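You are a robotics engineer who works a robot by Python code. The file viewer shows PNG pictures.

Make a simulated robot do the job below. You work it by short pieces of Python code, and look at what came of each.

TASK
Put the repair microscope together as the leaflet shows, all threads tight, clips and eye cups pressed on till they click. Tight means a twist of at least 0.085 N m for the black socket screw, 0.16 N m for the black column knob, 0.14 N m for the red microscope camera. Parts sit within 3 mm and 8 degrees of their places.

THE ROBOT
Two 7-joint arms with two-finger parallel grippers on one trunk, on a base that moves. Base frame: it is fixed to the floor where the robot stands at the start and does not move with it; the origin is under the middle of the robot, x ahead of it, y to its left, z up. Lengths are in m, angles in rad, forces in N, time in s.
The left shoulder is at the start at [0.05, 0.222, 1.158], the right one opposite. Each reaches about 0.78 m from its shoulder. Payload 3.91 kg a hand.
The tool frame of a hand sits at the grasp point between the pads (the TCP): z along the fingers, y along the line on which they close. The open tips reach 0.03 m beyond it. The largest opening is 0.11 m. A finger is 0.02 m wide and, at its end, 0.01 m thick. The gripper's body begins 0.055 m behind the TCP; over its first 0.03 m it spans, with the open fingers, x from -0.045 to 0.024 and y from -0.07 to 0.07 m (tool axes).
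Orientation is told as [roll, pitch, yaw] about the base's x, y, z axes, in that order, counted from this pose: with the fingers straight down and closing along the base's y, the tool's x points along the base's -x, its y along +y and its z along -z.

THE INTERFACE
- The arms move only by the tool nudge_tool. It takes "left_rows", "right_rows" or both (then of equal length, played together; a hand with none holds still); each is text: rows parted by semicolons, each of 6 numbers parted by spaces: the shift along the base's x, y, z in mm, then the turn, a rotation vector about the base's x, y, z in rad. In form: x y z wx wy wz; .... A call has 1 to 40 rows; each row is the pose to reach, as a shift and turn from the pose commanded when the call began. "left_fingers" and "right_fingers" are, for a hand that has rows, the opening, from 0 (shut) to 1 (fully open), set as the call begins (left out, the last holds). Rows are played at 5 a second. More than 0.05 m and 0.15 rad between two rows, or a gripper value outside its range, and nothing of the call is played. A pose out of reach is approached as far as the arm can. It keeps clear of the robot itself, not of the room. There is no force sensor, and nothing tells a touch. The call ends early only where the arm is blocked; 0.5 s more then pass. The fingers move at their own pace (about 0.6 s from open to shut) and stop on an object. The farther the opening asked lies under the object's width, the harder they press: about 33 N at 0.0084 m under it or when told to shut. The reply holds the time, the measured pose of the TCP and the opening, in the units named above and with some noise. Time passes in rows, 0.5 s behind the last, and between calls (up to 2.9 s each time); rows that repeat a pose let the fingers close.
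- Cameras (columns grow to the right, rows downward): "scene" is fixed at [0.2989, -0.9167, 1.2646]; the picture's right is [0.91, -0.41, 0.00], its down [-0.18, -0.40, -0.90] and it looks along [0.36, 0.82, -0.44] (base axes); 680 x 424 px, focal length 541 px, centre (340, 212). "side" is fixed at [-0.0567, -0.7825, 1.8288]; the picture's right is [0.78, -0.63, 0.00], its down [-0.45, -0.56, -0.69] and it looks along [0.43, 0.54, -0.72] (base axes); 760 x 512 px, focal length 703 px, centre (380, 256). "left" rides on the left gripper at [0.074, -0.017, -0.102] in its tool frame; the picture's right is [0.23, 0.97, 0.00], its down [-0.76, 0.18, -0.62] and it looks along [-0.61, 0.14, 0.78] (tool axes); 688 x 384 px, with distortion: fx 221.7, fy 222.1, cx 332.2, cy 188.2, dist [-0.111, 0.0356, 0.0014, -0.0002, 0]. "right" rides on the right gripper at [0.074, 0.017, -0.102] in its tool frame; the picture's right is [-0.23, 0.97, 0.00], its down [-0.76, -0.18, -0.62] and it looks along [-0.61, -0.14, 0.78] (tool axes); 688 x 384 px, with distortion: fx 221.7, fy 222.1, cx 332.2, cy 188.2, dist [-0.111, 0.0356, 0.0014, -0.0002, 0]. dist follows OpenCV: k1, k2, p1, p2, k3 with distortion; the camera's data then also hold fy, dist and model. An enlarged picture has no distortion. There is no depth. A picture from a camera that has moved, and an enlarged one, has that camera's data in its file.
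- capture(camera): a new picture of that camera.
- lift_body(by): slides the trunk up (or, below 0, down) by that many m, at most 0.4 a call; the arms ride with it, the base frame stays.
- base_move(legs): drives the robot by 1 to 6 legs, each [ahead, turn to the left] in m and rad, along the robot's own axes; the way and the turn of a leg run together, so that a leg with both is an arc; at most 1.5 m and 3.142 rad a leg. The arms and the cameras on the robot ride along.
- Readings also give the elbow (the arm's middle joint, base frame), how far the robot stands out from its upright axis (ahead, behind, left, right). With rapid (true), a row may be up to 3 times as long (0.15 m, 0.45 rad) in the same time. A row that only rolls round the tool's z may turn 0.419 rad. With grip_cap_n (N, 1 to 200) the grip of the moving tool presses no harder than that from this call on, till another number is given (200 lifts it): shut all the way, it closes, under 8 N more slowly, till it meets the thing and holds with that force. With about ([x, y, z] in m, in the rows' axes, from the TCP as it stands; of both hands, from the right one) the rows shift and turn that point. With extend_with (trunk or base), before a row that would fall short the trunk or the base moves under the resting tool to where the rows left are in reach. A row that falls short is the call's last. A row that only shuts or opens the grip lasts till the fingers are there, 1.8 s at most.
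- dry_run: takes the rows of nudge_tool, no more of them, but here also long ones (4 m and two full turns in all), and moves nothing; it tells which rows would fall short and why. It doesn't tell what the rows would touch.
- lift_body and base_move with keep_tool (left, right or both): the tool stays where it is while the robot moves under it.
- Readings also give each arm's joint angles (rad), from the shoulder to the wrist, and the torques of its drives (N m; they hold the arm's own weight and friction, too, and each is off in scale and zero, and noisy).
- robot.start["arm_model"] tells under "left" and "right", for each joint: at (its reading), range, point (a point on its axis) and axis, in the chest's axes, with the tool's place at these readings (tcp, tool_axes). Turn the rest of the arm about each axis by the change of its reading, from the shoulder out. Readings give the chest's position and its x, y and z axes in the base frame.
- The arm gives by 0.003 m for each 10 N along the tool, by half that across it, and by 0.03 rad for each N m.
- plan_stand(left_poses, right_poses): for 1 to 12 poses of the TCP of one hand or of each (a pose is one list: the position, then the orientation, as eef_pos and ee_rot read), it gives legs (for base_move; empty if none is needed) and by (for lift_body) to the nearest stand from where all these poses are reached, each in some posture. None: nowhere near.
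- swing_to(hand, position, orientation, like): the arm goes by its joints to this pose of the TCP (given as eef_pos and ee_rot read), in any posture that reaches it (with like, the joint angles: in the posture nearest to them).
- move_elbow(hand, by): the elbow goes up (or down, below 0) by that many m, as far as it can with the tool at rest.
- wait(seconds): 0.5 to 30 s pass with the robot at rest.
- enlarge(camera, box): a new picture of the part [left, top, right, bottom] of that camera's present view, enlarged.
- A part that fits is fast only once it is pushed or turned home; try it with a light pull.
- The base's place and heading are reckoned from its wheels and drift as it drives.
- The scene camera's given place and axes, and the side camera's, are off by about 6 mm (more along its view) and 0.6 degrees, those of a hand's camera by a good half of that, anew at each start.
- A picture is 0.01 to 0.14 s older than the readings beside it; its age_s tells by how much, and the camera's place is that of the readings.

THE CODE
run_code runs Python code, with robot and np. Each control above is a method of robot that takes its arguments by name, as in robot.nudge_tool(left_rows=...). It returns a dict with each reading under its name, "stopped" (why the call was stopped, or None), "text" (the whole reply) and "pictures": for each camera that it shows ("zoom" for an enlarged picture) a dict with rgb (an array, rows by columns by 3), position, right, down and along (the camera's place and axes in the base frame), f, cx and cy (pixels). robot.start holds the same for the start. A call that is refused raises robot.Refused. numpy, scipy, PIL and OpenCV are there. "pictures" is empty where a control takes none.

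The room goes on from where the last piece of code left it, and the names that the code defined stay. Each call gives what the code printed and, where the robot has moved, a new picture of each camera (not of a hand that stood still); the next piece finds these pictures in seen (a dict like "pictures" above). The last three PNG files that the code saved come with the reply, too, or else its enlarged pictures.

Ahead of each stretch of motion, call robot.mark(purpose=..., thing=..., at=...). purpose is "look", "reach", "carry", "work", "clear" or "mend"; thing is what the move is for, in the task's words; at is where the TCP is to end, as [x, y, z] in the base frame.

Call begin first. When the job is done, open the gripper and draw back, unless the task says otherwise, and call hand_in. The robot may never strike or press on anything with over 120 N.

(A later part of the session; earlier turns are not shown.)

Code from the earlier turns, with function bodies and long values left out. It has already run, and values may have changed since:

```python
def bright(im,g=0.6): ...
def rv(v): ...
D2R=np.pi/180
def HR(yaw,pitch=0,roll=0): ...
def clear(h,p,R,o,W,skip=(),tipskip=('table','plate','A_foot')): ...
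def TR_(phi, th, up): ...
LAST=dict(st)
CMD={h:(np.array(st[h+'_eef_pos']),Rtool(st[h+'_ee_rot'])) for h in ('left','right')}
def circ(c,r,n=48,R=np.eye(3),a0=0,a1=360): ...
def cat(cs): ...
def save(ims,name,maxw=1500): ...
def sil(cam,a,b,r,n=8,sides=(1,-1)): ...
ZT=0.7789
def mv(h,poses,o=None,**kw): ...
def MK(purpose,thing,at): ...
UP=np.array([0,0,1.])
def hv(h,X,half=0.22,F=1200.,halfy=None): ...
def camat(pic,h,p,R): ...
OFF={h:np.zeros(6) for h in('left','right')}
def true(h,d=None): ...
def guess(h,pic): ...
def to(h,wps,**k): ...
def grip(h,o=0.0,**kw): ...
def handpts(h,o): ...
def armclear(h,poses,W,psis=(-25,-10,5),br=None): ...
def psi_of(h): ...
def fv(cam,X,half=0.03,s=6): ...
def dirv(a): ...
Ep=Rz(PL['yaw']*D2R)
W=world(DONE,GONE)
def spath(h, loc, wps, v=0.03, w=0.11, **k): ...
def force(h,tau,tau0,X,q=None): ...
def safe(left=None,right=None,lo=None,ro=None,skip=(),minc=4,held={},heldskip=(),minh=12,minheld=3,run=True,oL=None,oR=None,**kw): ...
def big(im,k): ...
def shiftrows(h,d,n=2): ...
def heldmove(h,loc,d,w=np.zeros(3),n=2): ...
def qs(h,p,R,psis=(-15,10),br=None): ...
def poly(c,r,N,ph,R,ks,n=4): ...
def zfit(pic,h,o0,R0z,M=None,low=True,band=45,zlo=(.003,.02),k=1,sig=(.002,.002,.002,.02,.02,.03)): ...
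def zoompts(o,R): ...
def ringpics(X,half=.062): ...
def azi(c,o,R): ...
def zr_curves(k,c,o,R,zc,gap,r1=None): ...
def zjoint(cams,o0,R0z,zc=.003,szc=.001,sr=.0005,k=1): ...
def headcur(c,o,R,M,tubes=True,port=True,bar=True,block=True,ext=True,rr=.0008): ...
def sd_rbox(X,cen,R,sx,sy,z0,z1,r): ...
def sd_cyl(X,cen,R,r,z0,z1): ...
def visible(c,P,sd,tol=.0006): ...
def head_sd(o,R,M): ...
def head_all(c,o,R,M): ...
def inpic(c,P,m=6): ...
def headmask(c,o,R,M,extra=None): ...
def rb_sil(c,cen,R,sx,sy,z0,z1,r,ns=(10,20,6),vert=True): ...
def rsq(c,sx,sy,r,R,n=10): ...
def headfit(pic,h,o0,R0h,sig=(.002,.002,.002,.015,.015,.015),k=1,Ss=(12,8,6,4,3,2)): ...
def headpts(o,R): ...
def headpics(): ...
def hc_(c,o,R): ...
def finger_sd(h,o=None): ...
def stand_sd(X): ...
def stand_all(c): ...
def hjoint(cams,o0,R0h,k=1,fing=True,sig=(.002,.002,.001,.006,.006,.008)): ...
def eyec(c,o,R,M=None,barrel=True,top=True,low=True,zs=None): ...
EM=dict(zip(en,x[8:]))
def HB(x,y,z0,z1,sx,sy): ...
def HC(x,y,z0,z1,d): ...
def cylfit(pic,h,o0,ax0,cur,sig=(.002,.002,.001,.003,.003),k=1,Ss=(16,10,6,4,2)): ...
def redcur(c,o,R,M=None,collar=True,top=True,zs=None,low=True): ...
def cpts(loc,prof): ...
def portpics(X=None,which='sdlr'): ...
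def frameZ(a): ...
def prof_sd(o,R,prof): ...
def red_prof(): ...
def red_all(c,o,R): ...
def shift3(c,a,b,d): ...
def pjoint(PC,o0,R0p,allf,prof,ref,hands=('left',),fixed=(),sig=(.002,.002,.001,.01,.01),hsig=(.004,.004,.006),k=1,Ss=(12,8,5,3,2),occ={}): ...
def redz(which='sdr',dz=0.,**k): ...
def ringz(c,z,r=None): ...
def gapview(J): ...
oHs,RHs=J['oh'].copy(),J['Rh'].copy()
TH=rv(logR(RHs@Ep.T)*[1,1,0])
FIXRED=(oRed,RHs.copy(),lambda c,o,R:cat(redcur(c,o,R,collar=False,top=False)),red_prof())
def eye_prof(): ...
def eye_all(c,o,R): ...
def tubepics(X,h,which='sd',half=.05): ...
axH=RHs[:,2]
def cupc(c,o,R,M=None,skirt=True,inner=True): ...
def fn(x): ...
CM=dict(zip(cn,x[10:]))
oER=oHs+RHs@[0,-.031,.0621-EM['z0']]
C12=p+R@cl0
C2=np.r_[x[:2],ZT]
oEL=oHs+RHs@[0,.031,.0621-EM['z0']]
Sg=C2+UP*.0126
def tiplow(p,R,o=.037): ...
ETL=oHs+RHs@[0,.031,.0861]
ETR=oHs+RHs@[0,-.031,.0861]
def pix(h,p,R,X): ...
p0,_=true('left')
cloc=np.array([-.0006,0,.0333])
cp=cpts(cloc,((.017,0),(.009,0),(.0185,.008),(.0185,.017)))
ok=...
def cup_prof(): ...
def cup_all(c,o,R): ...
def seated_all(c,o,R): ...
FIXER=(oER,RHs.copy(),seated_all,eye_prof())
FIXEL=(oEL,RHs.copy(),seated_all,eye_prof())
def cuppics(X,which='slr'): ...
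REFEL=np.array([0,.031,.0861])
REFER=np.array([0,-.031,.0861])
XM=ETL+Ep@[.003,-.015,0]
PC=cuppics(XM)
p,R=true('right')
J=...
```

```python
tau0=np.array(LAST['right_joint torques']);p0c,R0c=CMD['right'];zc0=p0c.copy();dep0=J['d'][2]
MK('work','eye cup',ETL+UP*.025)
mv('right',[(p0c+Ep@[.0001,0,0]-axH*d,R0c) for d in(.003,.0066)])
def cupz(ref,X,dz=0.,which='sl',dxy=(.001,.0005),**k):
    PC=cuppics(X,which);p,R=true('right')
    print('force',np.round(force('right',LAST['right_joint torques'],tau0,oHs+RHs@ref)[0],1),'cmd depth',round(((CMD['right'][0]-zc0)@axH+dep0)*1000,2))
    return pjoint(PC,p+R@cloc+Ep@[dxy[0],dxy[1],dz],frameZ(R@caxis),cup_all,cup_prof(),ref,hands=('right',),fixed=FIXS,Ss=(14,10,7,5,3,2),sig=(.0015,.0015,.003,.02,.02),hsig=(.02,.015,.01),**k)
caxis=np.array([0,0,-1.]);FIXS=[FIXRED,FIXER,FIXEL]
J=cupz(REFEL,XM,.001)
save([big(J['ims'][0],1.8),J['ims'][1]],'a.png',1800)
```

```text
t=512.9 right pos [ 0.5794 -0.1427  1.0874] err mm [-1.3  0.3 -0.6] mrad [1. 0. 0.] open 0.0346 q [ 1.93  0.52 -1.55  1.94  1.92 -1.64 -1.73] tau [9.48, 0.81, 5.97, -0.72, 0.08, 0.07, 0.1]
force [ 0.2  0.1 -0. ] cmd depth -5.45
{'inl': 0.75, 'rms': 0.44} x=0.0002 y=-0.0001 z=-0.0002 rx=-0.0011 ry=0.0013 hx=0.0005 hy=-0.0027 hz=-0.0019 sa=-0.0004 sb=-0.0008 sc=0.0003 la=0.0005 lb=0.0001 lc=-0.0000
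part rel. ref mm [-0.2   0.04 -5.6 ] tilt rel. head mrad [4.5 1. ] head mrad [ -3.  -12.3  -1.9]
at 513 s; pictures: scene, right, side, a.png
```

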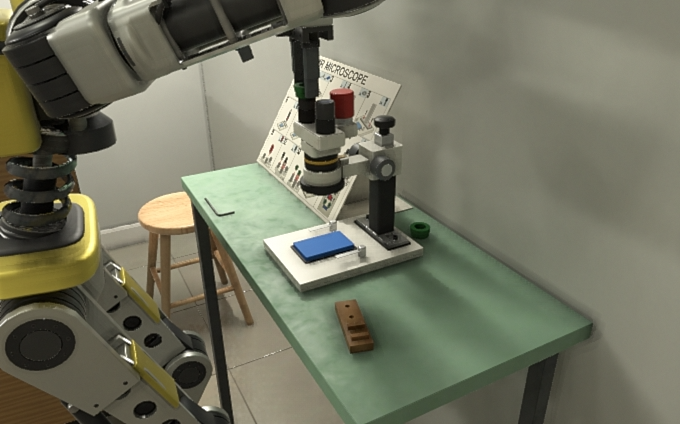

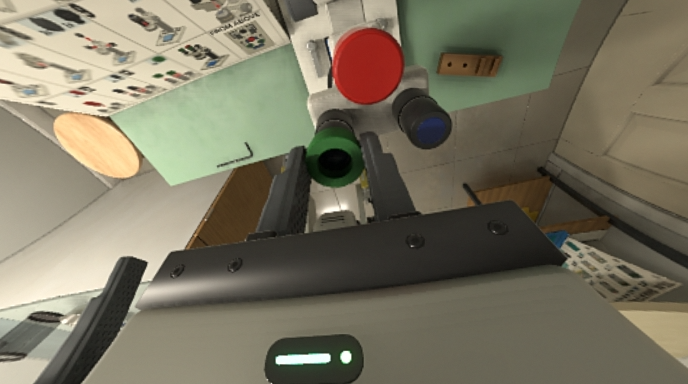

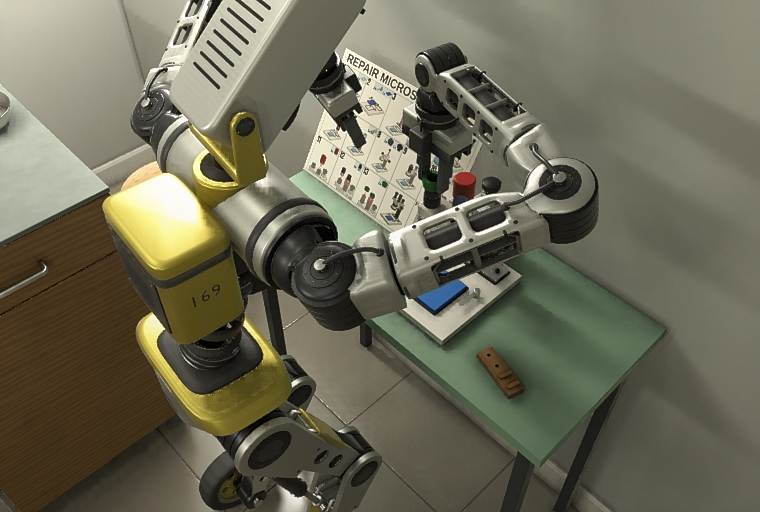

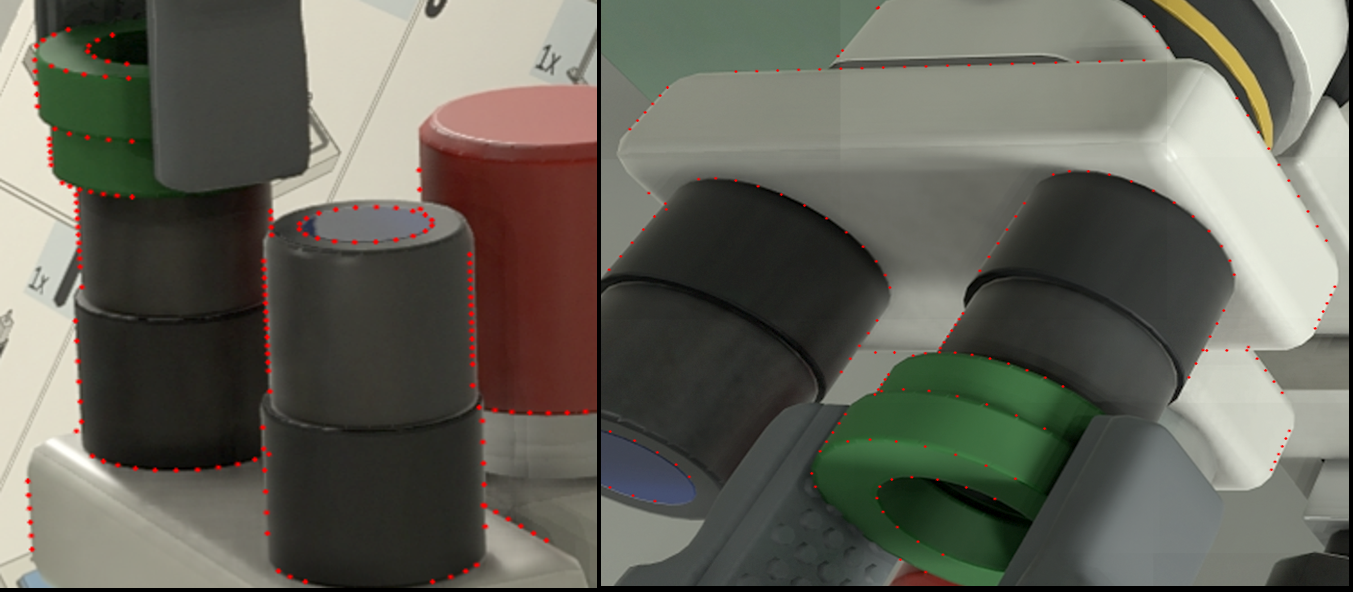

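```python
p0c,R0c=CMD['right']
mv('right',[(p0c-axH*d,R0c) for d in(.002,.004,.006)])
J=cupz(REFEL,XM,.002)
save([big(J['ims'][0],1.8),J['ims'][1]],'a.png',1800)
```

```text
t=513.8 right pos [ 0.5792 -0.1415  1.0857] err mm [-1.6  1.5  3.7] mrad [-0. -3. -2.] open 0.0346 q [ 1.92  0.52 -1.55  1.95  1.91 -1.63 -1.72] tau [7.72, -0.38, 4.26, -0.64, 0.0, 0.31, 0.11]
force [-0.5 -1.2  6.4] cmd depth -11.45
{'inl': 0.75, 'rms': 0.44} x=0.0002 y=-0.0002 z=0.0026 rx=-0.0030 ry=-0.0007 hx=-0.0024 hy=-0.0031 hz=-0.0044 sa=-0.0001 sb=-0.0010 sc=0.0003 la=0.0002 lb=0.0003 lc=-0.0002
part rel. ref mm [-0.12 -0.06 -7.82] tilt rel. head mrad [ 5.5 -0.7] head mrad [ -5.9 -12.6  -4.4]
at 514 s; pictures: scene, side, a.png
```

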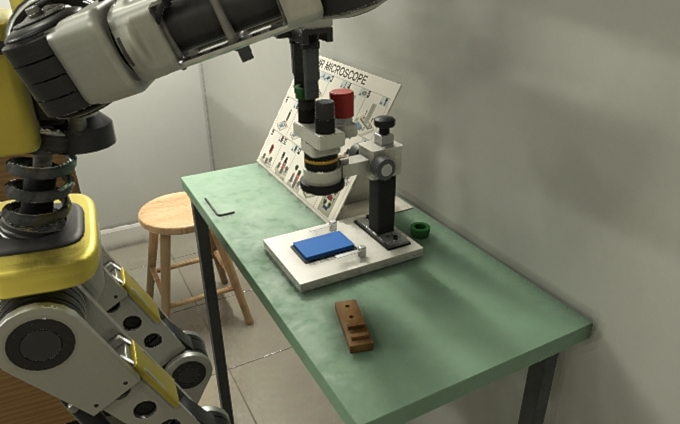

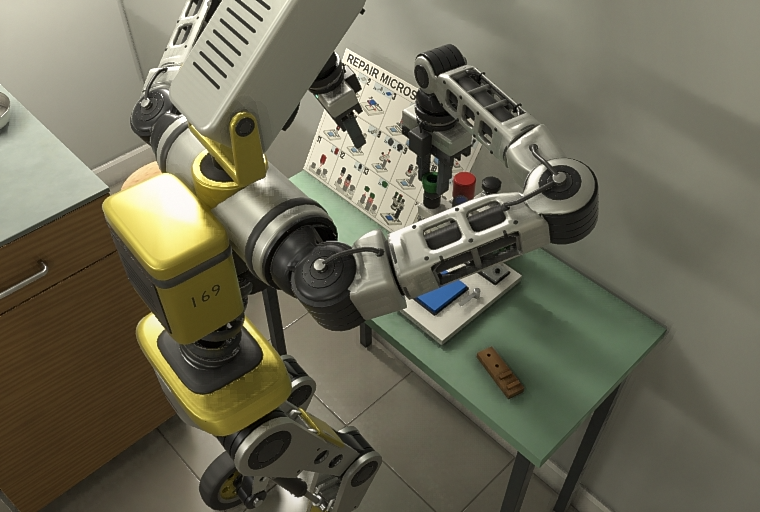

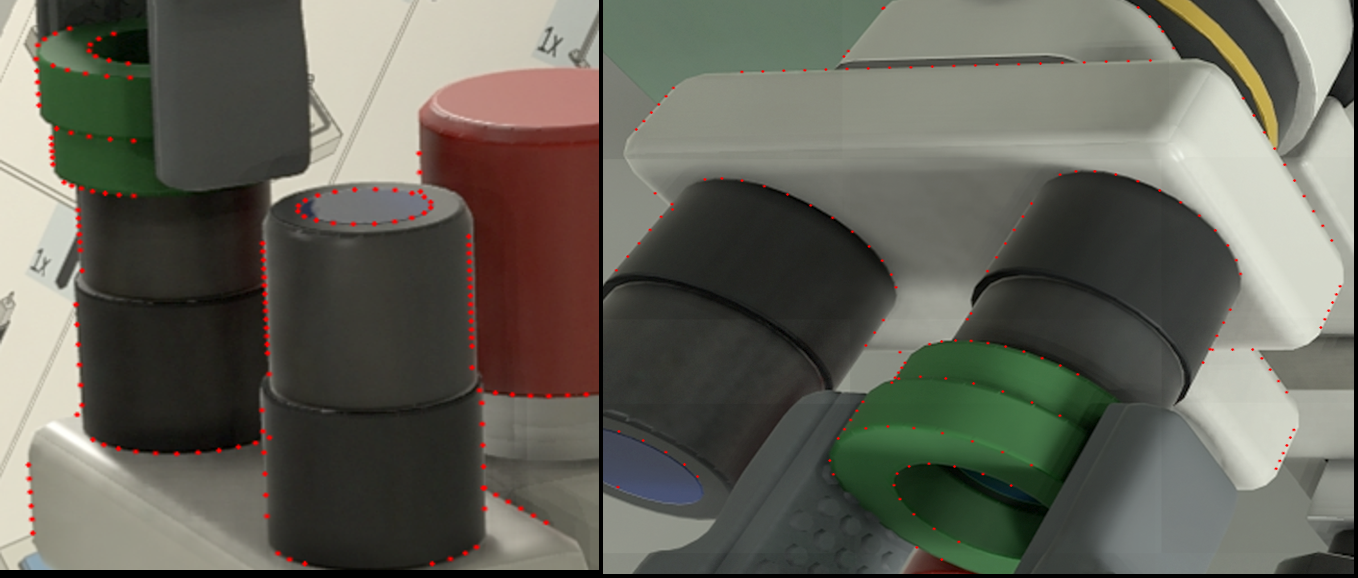

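```python
p0c,R0c=CMD['right']
mv('right',[(p0c-axH*d,R0c) for d in(.002,.0042)])
J=cupz(REFEL,XM,.004)
save([big(J['ims'][0],1.8),J['ims'][1]],'a.png',1800)
```

```text
t=514.3 right pos [ 0.5789 -0.1414  1.0855] err mm [-1.9  1.7  7.7] mrad [-0. -5.  0.] open 0.0346 q [ 1.92  0.52 -1.55  1.95  1.91 -1.63 -1.72] tau [4.71, 0.31, 2.17, 0.27, -0.32, 0.35, 0.08]
force [-2.1 -1.1 14.9] cmd depth -15.65
{'inl': 0.57, 'rms': 0.41} x=0.0003 y=-0.0002 z=0.0008 rx=0.0123 ry=-0.0028 hx=-0.0013 hy=-0.0038 hz=-0.0037 sa=0.0001 sb=-0.0012 sc=0.0000 la=-0.0009 lb=0.0003 lc=0.0004
part rel. ref mm [ -0.04  -0.05 -11.83] tilt rel. head mrad [19.7 -2. ] head mrad [ -4.8 -13.4  -3.6]
at 514 s; pictures: scene, side, a.png
```

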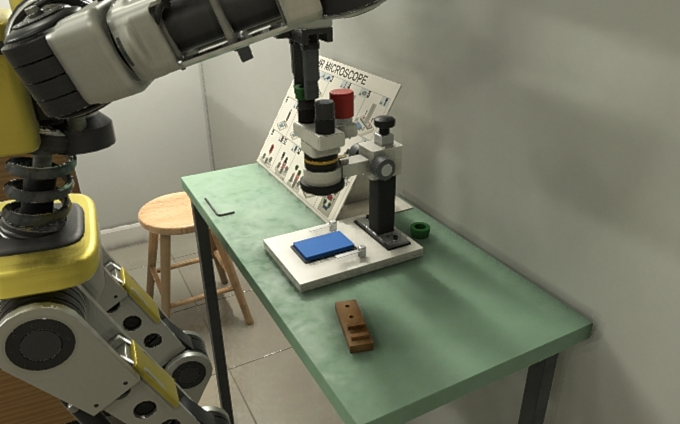

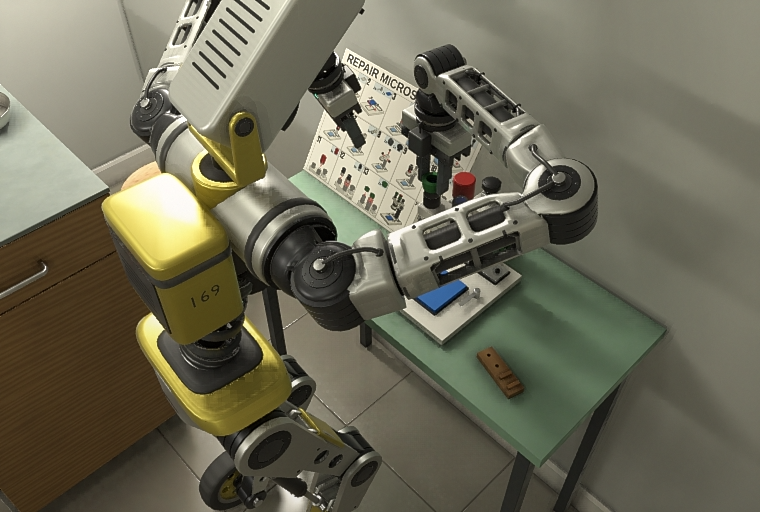

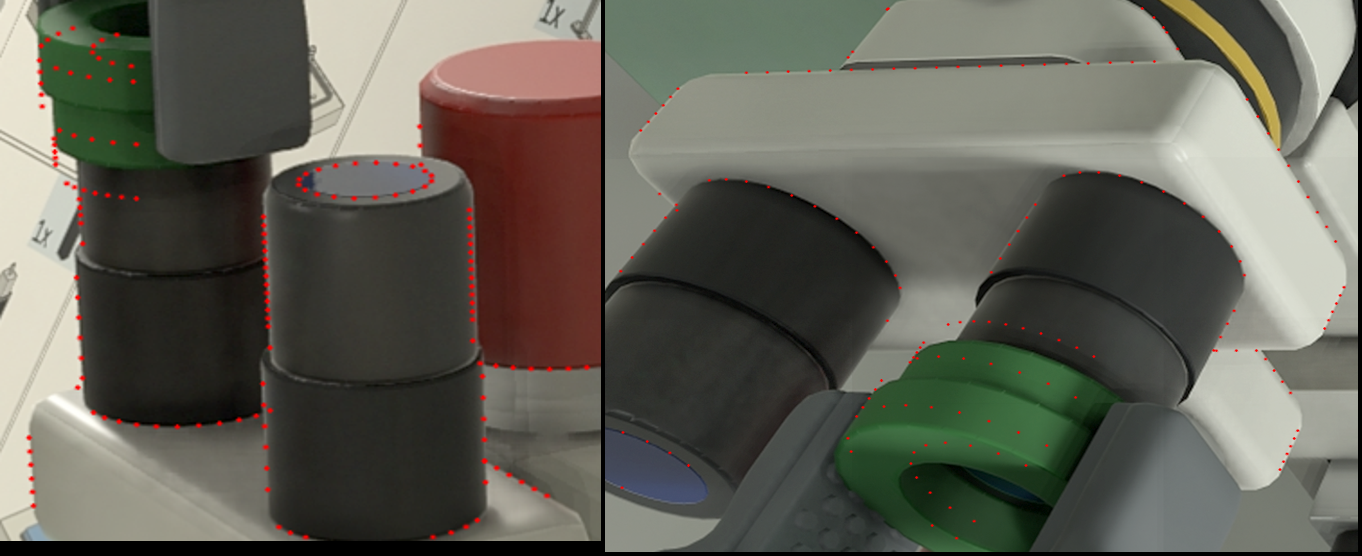

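```python
p0c,R0c=CMD['right']
mv('right',[(p0c-axH*d,R0c) for d in(.0023,.0023,-.003,-.008,-.0108)])
def cupz(ref,X,z,which='sl',fixs=None):
    PC=cuppics(X,which)
    print('force',np.round(force('right',LAST['right_joint torques'],tau0,oHs+RHs@ref)[0],1),'cmd depth',round(((CMD['right'][0]-zc0)@axH+dep0)*1000,2))
    J=pjoint(PC,oHs+RHs@(ref+[0,0,z]),RHs.copy(),cup_all,cup_prof(),ref,hands=('right',),fixed=fixs or FIXS,Ss=(14,10,7,5,3,2),sig=(.0015,.0015,.003,.02,.02),hsig=(.02,.015,.01));J['PC']=PC;return J
J=cupz(REFEL,XM,-.005)
save([big(bright(J['PC']['s']['rgb']),1.8),bright(J['PC']['l']['rgb'])],'a.png',1800)
```

```text
t=515.6 right pos [ 0.58   -0.1427  1.0886] err mm [-0.7  0.3 -0. ] mrad [-0.  0.  1.] open 0.0346 q [ 1.92  0.52 -1.54  1.94  1.92 -1.64 -1.73] tau [10.28, 0.68, 6.23, -0.9, 0.14, -0.04, 0.08]
force [ 0.5  0.5 -1.8] cmd depth -4.85
{'inl': 0.73, 'rms': 0.45} x=-0.0004 y=-0.0002 z=-0.0000 rx=0.0046 ry=-0.0008 hx=-0.0028 hy=-0.0016 hz=-0.0023 sa=-0.0003 sb=-0.0008 sc=0.0003 la=0.0016 lb=-0.0000 lc=0.0009
part rel. ref mm [-0.39 -0.18 -5.03] tilt rel. head mrad [7.4 0.8] head mrad [ -6.3 -11.2  -2.2]
at 516 s; pictures: scene, right, side, a.png
```

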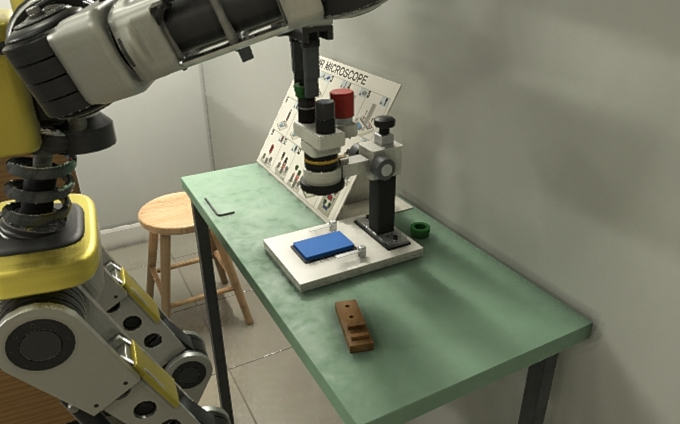

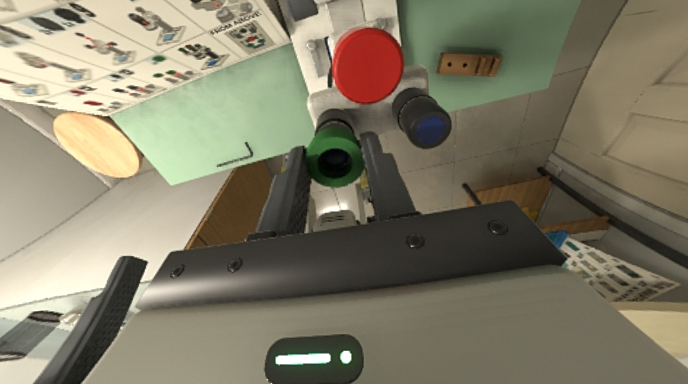

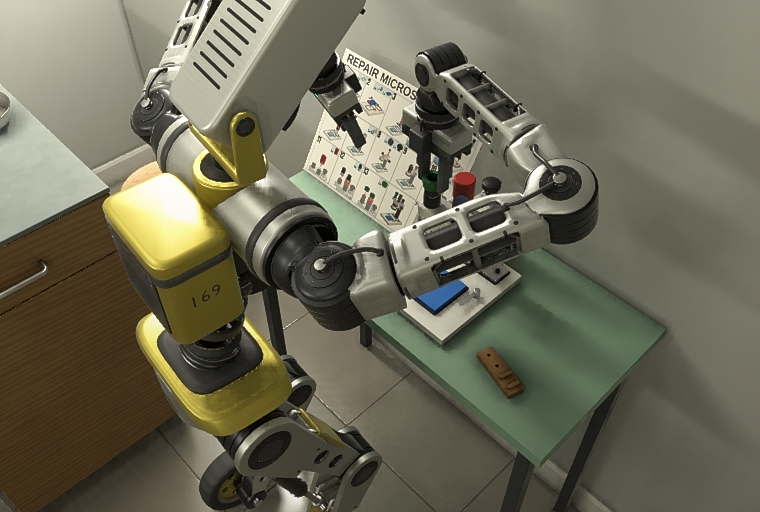

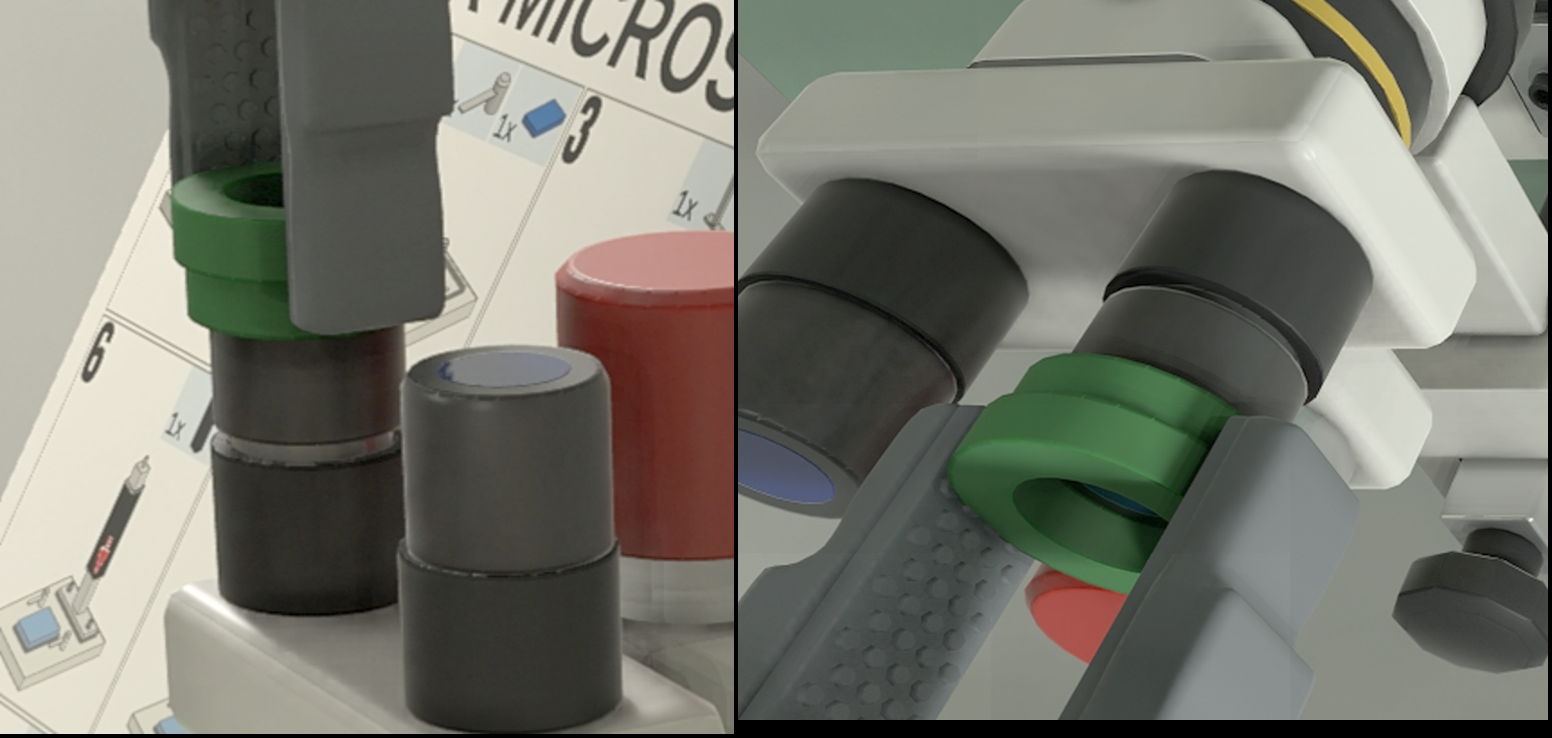

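```python
W['A_cupL']=HC(0,.031,.078,.0952,.037)
res=[]
for th in (22,25,28,31,34):
    for phi in range(268,286,2):
        R=TR_(phi,th,0);loc=np.array([.003,0,.0215]);p=Sg-R@loc
        c=clear('right',p,R,.046,W,('cup2',));res.append((float(c[0]),th,phi,c[1],c[2],round(float(tiplow(p,R))*1000,1)))
res.sort(reverse=True);print(res[:8])
R=TR_(276,28,0);p=Sg-R@loc
for n_ in W:
    c=clear('right',p,R,.046,{n_:W[n_]},(),())
    if c[0]<22: print(c)
print(qs('right',p,R,(-15,10,30)))
Sp=ETR+UP*(.0126-.008)
for phi in range(215,290,10):
    R=TR_(phi,28,0);p=Sp-R@loc;print(phi,clear('right',p,R,.048,W,('A_eyeR',)),qs('right',p,R,(10,30)))
print(LAST['right_joint angles'],psi_of('right'))
```

```text
[(8.6, 28, 276, 'body', 'wall', 2.3), (8.5, 31, 276, 'body', 'wall', 2.2), (8.5, 31, 274, 'finger', 'plate', 2.2), (8.2, 31, 272, 'finger', 'plate', 2.2), (7.9, 34, 276, 'finger', 'plate', 2.2), (7.6, 34, 274, 'finger', 'plate', 2.2), (7.5, 31, 270, 'body', 'A_sleeve', 2.2), (7.5, 28, 274, 'body', 'A_sleeve', 2.3)]
(np.float64(2.2), 'tip', 'table')
(np.float64(8.6), 'body', 'wall')
(np.float64(8.0), 'tip', 'plate')
(np.float64(19.4), 'finger', 'A_foot')
(np.float64(18.2), 'body', 'A_column')
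(np.float64(4.5), 'tip', 'cup2')
(np.float64(9.5), 'body', 'A_sleeve')
[[0.8, 1.7, -1.2, -1.3], [0.8, 2.1, -1.1, -1.4], [0.8, 2.5, -1.0, -1.5]]
215 (np.float64(6.3), 'tip', 'A_cupL') [[2.4, 1.7, -1.1, 0.8], [2.4, 1.8, -0.8, 0.7]]
225 (np.float64(9.6), 'tip', 'A_cupL') [[2.3, 1.7, -1.1, 0.5], [2.3, 1.9, -0.8, 0.4]]
235 (np.float64(14.6), 'tip', 'A_cupL') [[2.3, 1.8, -1.1, 0.3], [2.3, 2.1, -0.8, 0.1]]
245 (np.float64(15.6), 'tip', 'A_red') [[2.2, 1.9, -1.1, 0.0], [2.2, 2.2, -0.8, -0.2]]
255 (np.float64(10.7), 'tip', 'A_red') [[2.2, 2.0, -1.1, -0.3], [2.2, 2.3, -0.8, -0.5]]
265 (np.float64(5.0), 'tip', 'A_red') [[2.1, 2.1, -1.1, -0.5], [2.1, 2.4, -0.9, -0.7]]
275 (np.float64(1.2), 'tip', 'A_red') [[2.1, 2.2, -1.2, -0.7], [2.1, 2.5, -1.0, -0.9]]
285 (np.float64(0.3), 'tip', 'A_red') [[2.0, 2.3, -1.3, -0.9], [2.0, 2.5, -1.1, -1.1]]
[1.922, 0.524, -1.543, 1.944, 1.918, -1.642, -1.728] -2
at 516 s; pictures: none, as the robot has not moved
```

```python
p0c,R0c=CMD['right']
mv('right',[(p0c-axH*d,R0c) for d in(.0025,.0042)])
J=cupz(REFEL,XM,-.008)
p0,_=true('right');MK('clear','eye cup',p0+UP*.026)
ok=safe(right=[CMD['right']]+shiftrows('right',UP*.026,2),ro=.048,skip=('A_eyeL','A_cupL'),minc=2,quiet=True)
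Rg2=TR_(275,29.5,0);loc2=np.array([.003,0,.0215]);pg2=Sg-Rg2@loc2;pre2=pg2+dirv(275,0)*0 if False else pg2+np.array([np.cos(275*D2R),np.sin(275*D2R),0])*.045+UP*.028
if ok:
    p1=true('right')[0]
    rr=to('right',[(p1+np.array([.02,-.10,.006]),HR(160,-4)),(np.array([.715,-.315,1.02]),HR(122,-17)),(np.array([.778,-.285,.90]),HR(98,-28)),(pre2,Rg2)],v=.034)
    MK('reach','eye cup',pre2)
    ok=safe(right=rr,ro=.046,minc=6,run=False)
    armclear('right',[(p+OFF['right'][:3],R) for p,R in rr[::2]]+[(pg2,Rg2)],W)
```

```text
t=516.3 right pos [ 0.5793 -0.143   1.0868] err mm [-1.4  0.   2.4] mrad [-0.  0.  1.] open 0.0346 q [ 1.92  0.52 -1.54  1.95  1.91 -1.64 -1.72] tau [8.89, 0.52, 5.54, -0.44, -0.02, 0.06, 0.11]
force [-0.1  0.   1.9] cmd depth -9.05
{'inl': 0.72, 'rms': 0.42} x=-0.0004 y=-0.0002 z=0.0003 rx=0.0043 ry=-0.0017 hx=-0.0029 hy=-0.0005 hz=-0.0036 sa=-0.0003 sb=-0.0009 sc=0.0003 la=0.0017 lb=0.0002 lc=0.0004
part rel. ref mm [-0.36 -0.15 -7.71] tilt rel. head mrad [ 7.2 -1.2] head mrad [ -6.5 -10.1  -3.5]
right 3 rows; clear 13.4 ('tip', 'A_eyeR') row 0.5; 
hands 63 row 1; every row is in reach
right 18 rows; clear 9.8 ('body', 'wall') row 18.0; 
hands 70 row 1; every row is in reach
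checked only
arm {-25: ((16, 'wall', 9), (-1, 0, 1)), -10: ((16, 'wall', 9), (0.13, 6, 2)), 5: ((16, 'wall', 9), (0.33, 6, 2))}
at 518 s; pictures: scene, right, side, 2308_zoom.png, 2309_zoom.png, 2310_zoom.png
```

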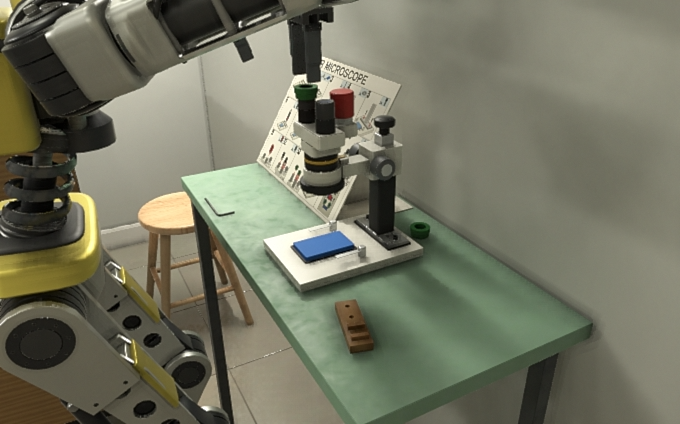

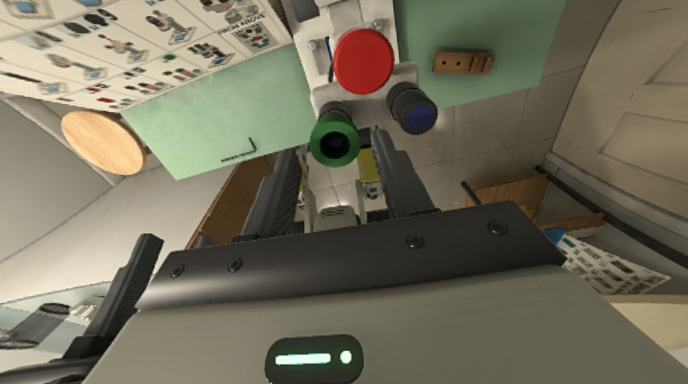

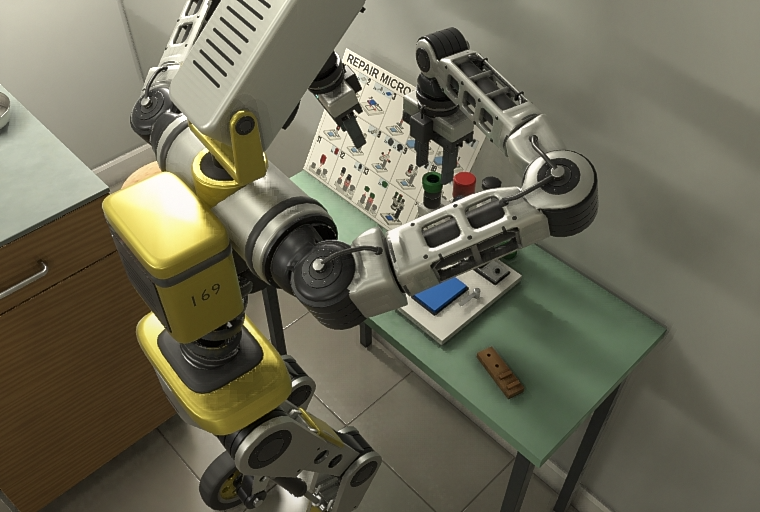

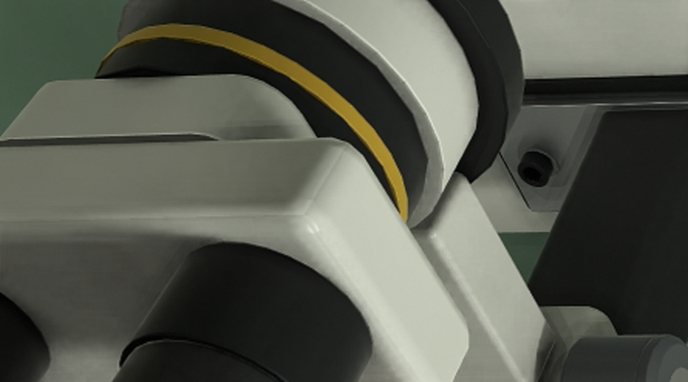

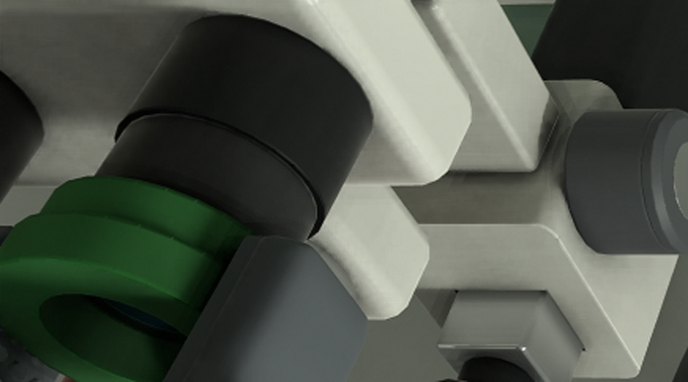

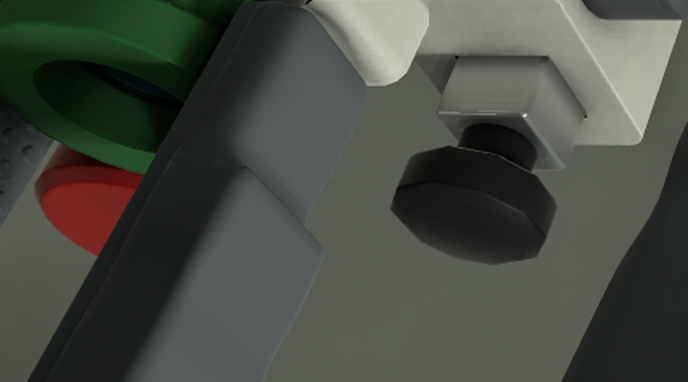

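```python
MK('reach','eye cup',pre2)
ok=safe(right=rr,ro=.046,minc=6)
pr_=hv('right',C2+UP*.01,.2,1800.);OFF['right']=guess('right',pr_);print(OFF['right'])
p,R=true('right');c2l,_,i2=cylfit(pr_,'right',(C2-p)@R,R.T@UP,lambda c,o,R:cupc(c,o,R,inner=False),sig=(.002,.002,.002,.003,.003));C22=p+R@c2l;print(c2l,C22,C2)
hs_=fv('side',p-R[:,2]*.07,.11)
pts=np.vstack([handpts('right',.046)[k_] for k_ in('body',)])@R.T+p
save(i2+[big(bright(hs_['rgb']),1.3)],'a.png',1800)
print(LAST['right_elbow'])
```

```text
right 18 rows; clear 9.8 ('body', 'wall') row 18.0; 
hands 70 row 1; every row is in reach
t=521.5 right pos [ 0.7882 -0.222   0.8392] err mm [-0.6  0.9 -1.2] mrad [-0.  4.  0.] open 0.0455 q [ 1.33  0.47 -1.67  0.87  2.08 -1.15 -1.42] tau [13.88, 1.21, 5.45, 1.33, 0.63, 0.13, 0.07]
[-0.0003  0.001  -0.0011 -0.0009  0.0021  0.0012]
{'inl': 0.75, 'rms': 0.5} x=-0.0002 y=0.0009 z=-0.0007 rx=0.0001 ry=0.0002
[-0.0165  0.0017  0.0779] [ 0.7821 -0.1696  0.7796] [ 0.783  -0.1693  0.7789]
[0.5402, -0.4098, 1.0883]
at 522 s; pictures: scene, right, side, a.png
```

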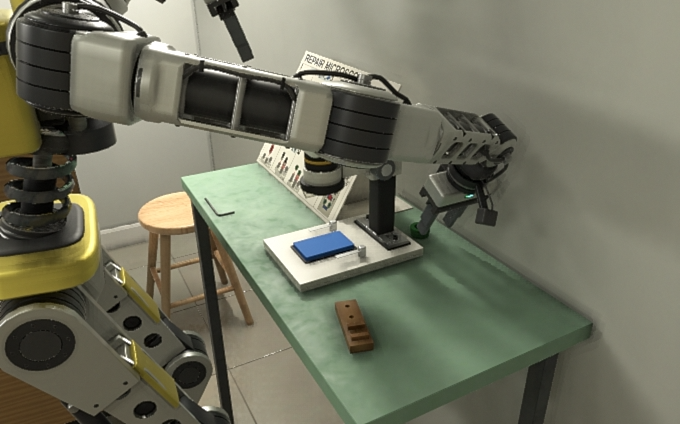

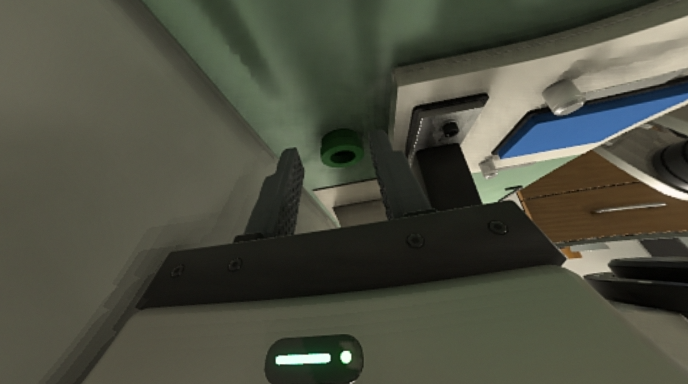

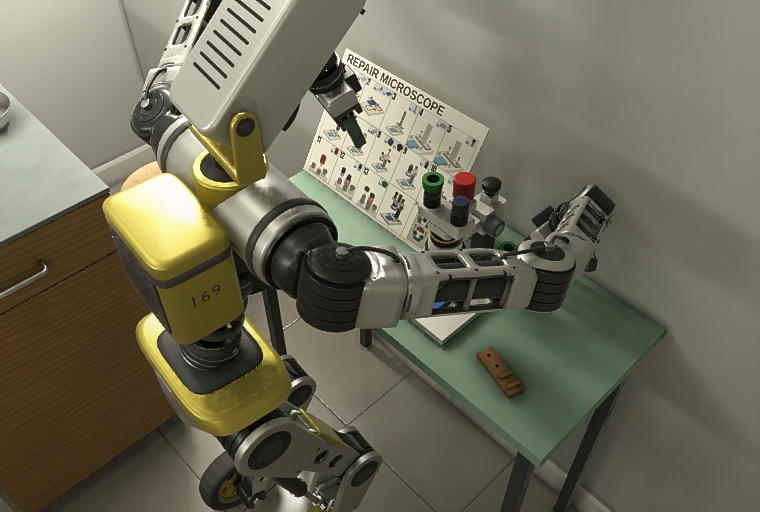

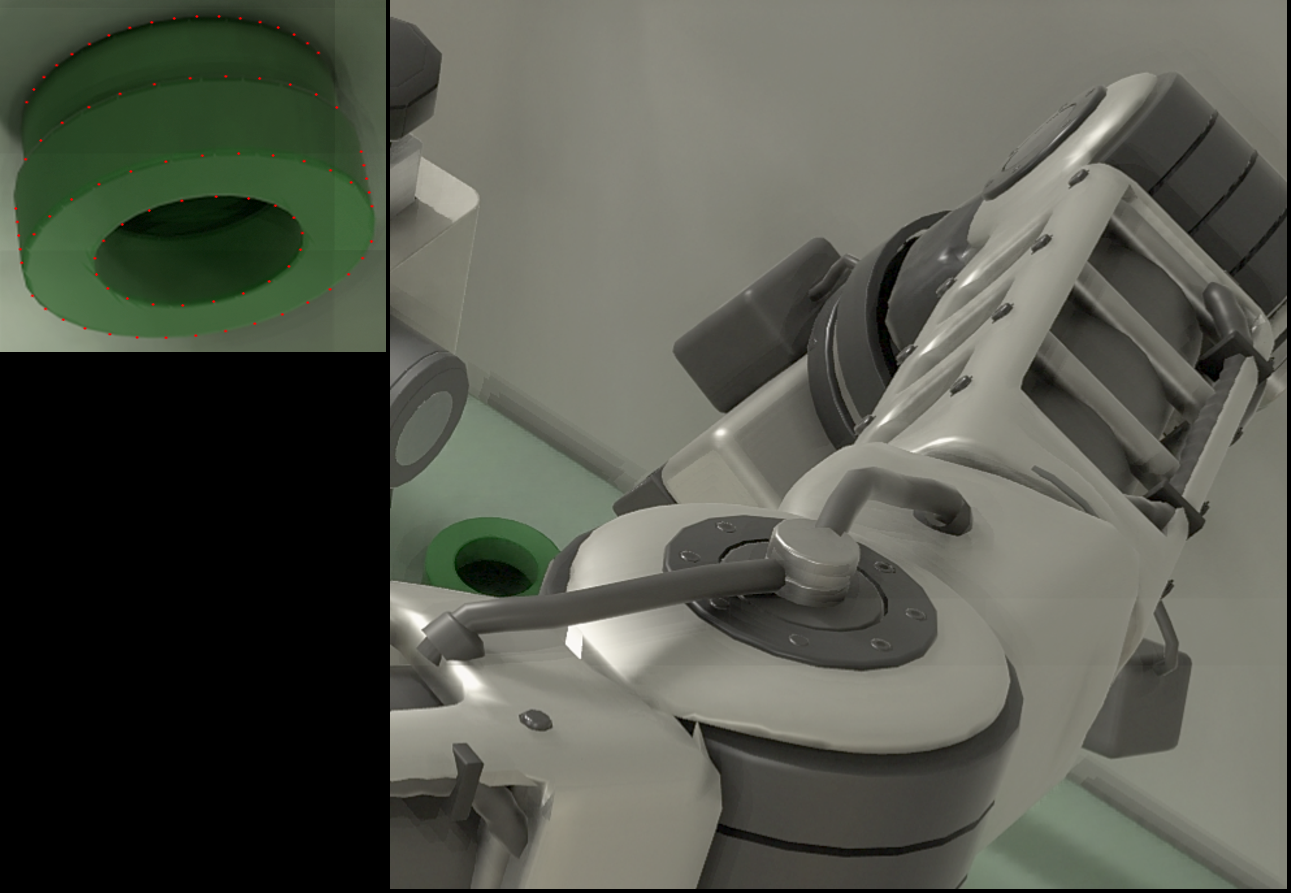

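```python
Sg2=C22+UP*.0126;pg2=Sg2-Rg2@loc2
rr=to('right',[(pg2+np.array([.0012,-.014,.005]),Rg2),(pg2,Rg2)],v=.022,ease=1.2)
MK('reach','eye cup',pg2)
ok=safe(right=rr,skip=('cup2',),minc=5)
pr_=hv('right',C2+UP*.01,.24,1500.);OFF['right']=guess('right',pr_)
p,R=true('right');c2l,c2R,i2=cylfit(pr_,'right',(C22-p)@R,R.T@UP,lambda c,o,R:cupc(c,o,R,inner=False),sig=(.002,.002,.002,.003,.003));print(c2l,c2l+c2R[:,2]*.0126,c2R[:,2])
save(i2,'a.png')
```

```text
right 4 rows; clear 9.0 ('body', 'wall') row 0.5; 
hands 328 row 4; every row is in reach
t=522.7 right pos [ 0.782  -0.1778  0.8124] err mm [-1.1  0.8 -1.1] mrad [-2.  7.  0.] open 0.0455 q [ 1.28  0.38 -1.67  0.85  2.04 -1.08 -1.37] tau [13.55, 0.64, 5.25, 1.03, 0.52, 0.12, 0.06]
{'inl': 0.76, 'rms': 0.47} x=0.0004 y=0.0000 z=-0.0003 rx=0.0003 ry=-0.0008
[ 0.0095 -0.0006  0.033 ] [ 0.0033 -0.0005  0.022 ] [-0.4902  0.0033 -0.8716]
at 523 s; pictures: scene, right, side, a.png
```

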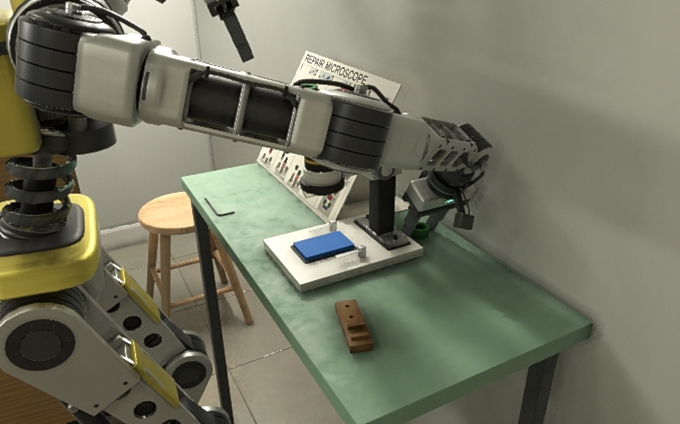

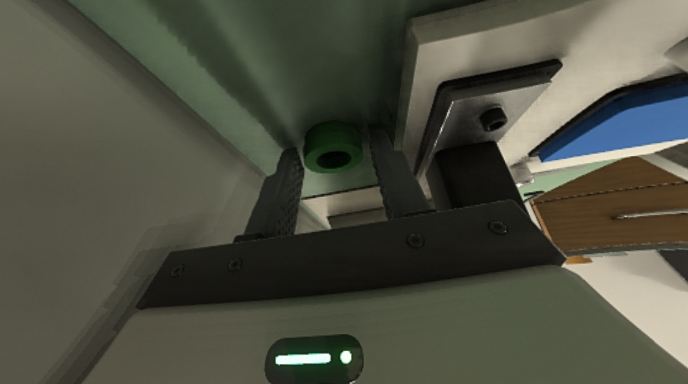

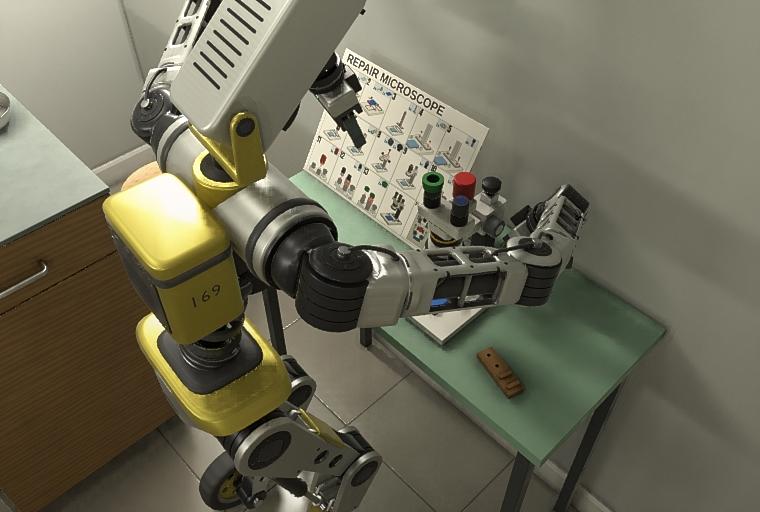

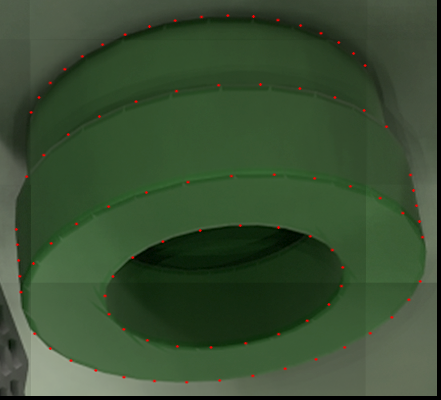

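```python
grip('right',0.)
pr_=hv('right',C2+UP*.01,.24,1500.);OFF['right']=guess('right',pr_)
c2l,c2R,i2=cylfit(pr_,'right',c2l,c2R[:,2],lambda c,o,R:cupc(c,o,R,inner=False),sig=(.001,.001,.001,.02,.01));print(c2l,c2R[:,2])
save(i2,'a.png')
cloc=c2l.copy();caxis=c2R[:,2].copy()
a_=np.linspace(0,2*np.pi,20,endpoint=False);cp=cloc+np.vstack([np.c_[r*np.cos(a_),r*np.sin(a_),0*a_+z] for r,z in((.017,0),(.009,0),(.0185,.008),(.0185,.017))])@c2R.T
def level(R,target):
    a=R@caxis;w=np.cross(a,target);return rv(w/max(np.linalg.norm(w),1e-9)*np.arcsin(np.linalg.norm(w)))@R
if .032<LAST['right_opening']<.038:
    W.pop('cup2',None);p,R=true('right');b=p+R@cloc
    Rt=level(TR_(243,29.5,0),axH);S=ETR+UP*.004
    rr=spath('right',cloc,[(b+np.array([.003,-.04,.028]),R),(np.array([.772,-.275,.875]),TR_(274,29.5,0)),(np.array([.70,-.30,1.02]),TR_(262,29.5,0)),(S+np.array([.012,-.045,.024]),TR_(247,29.5,0)),(S+UP*.012,Rt),(S,Rt)],v=.032)
    MK('carry','eye cup',S-Rt@cloc)
    armclear('right',[(p+OFF['right'][:3],R) for p,R in rr[::2]],W)
    ok=safe(right=rr,held={'right':cp},heldskip=('table',),minheld=3,minc=5)
print(LAST['right_elbow'])
```

```text
t=523.5 right pos [ 0.7821 -0.1775  0.8128] err mm [-1.   1.1 -0.7] mrad [ 2. -2.  2.] open 0.0357 q [ 1.28  0.38 -1.67  0.86  2.03 -1.07 -1.37] tau [13.51, 0.88, 5.27, 1.21, 0.55, 0.1, 0.07]
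{'inl': 0.81, 'rms': 0.4} x=-0.0001 y=0.0006 z=-0.0000 rx=-0.0052 ry=-0.0015
[0.0094 0.     0.033 ] [-0.4889 -0.0012 -0.8723]
arm {-25: ((18, 'wall', 0), (0.27, 4, 8)), -10: ((18, 'wall', 0), (0.27, 4, 8)), 5: ((18, 'wall', 0), (0.27, 4, 8))}
right 18 rows; clear 7.7 ('tip', 'A_eyeR') row 18.0; held (3.9, 'A_eyeR', 18.0); 
hands 152 row 17; every row is in reach
t=527.5 right pos [ 0.581  -0.2133  1.0992] err mm [-1.9 -1.7  0.6] mrad [-0.  4.  1.] open 0.0357 q [ 1.98  1.1  -1.6   2.25  1.88 -1.2   0.09] tau [6.62, -1.15, 5.62, -0.9, 0.08, 0.5, 0.03]
[0.4154, -0.5485, 1.2153]
at 528 s; pictures: scene, right, side, a.png
```

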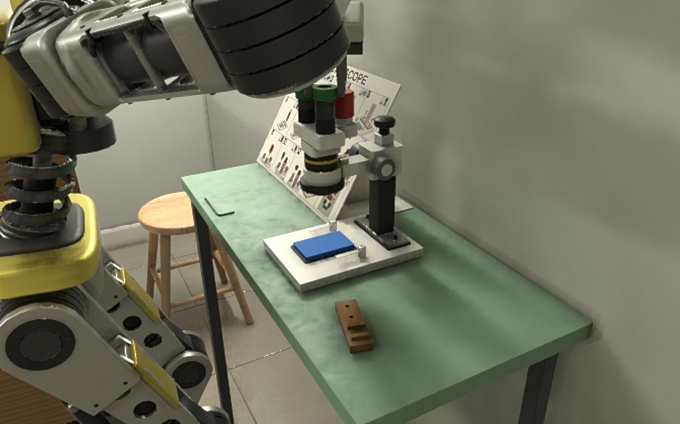

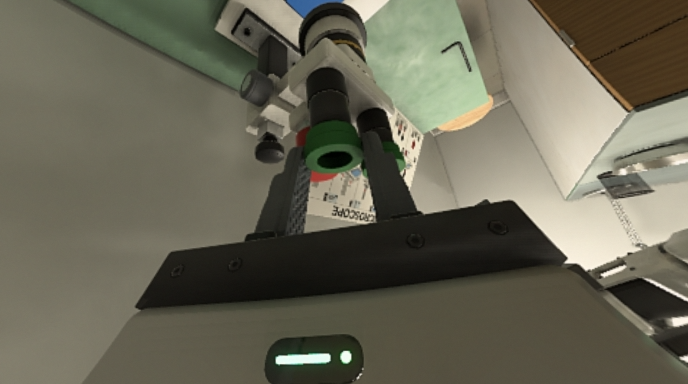

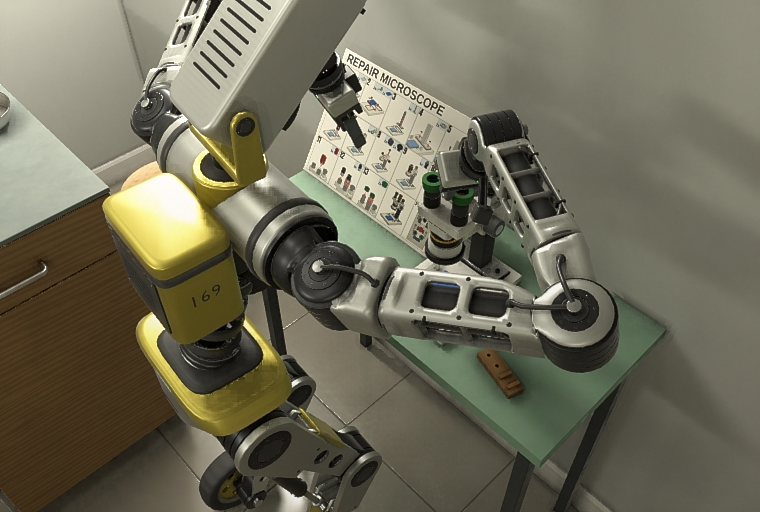

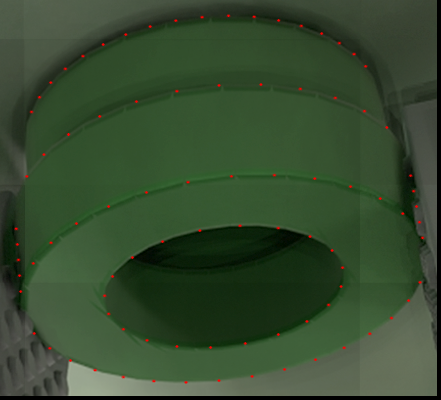

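```python
oCL=oHs+RHs@(REFEL+[0,0,-.0078]);FIXCL=(oCL,RHs.copy(),cup_all,cup_prof());FIXS=[FIXRED,FIXER,FIXEL,FIXCL]
XM=ETR+Ep@[.002,.012,0]
PC=cuppics(XM,'sdlr');p,R=true('right')
J=pjoint(PC,p+R@cloc,frameZ(R@caxis),cup_all,cup_prof(),REFER,hands=('right',),fixed=FIXS,Ss=(16,10,7,5,3,2))
save([big(J['ims'][0],1.8),big(J['ims'][1],1.8)],'a.png',1800);save(J['ims'][2:],'b.png',1700)
```

```text
{'inl': 0.67, 'rms': 0.47} x=0.0008 y=0.0009 z=-0.0003 rx=-0.0018 ry=0.0041 hx=-0.0006 hy=-0.0047 hz=0.0009 sa=-0.0001 sb=-0.0009 sc=-0.0000 da=-0.0005 db=-0.0011 dc=0.0004 la=0.0016 lb=0.0001 lc=0.0010 ra=0.0001 rb=0.0002 rc=0.0009
part rel. ref mm [ 0.39 -1.21  4.44] tilt rel. head mrad [-1.9 14.4] head mrad [ -4.1 -14.3   1. ]
at 528 s; pictures: a.png, b.png
```

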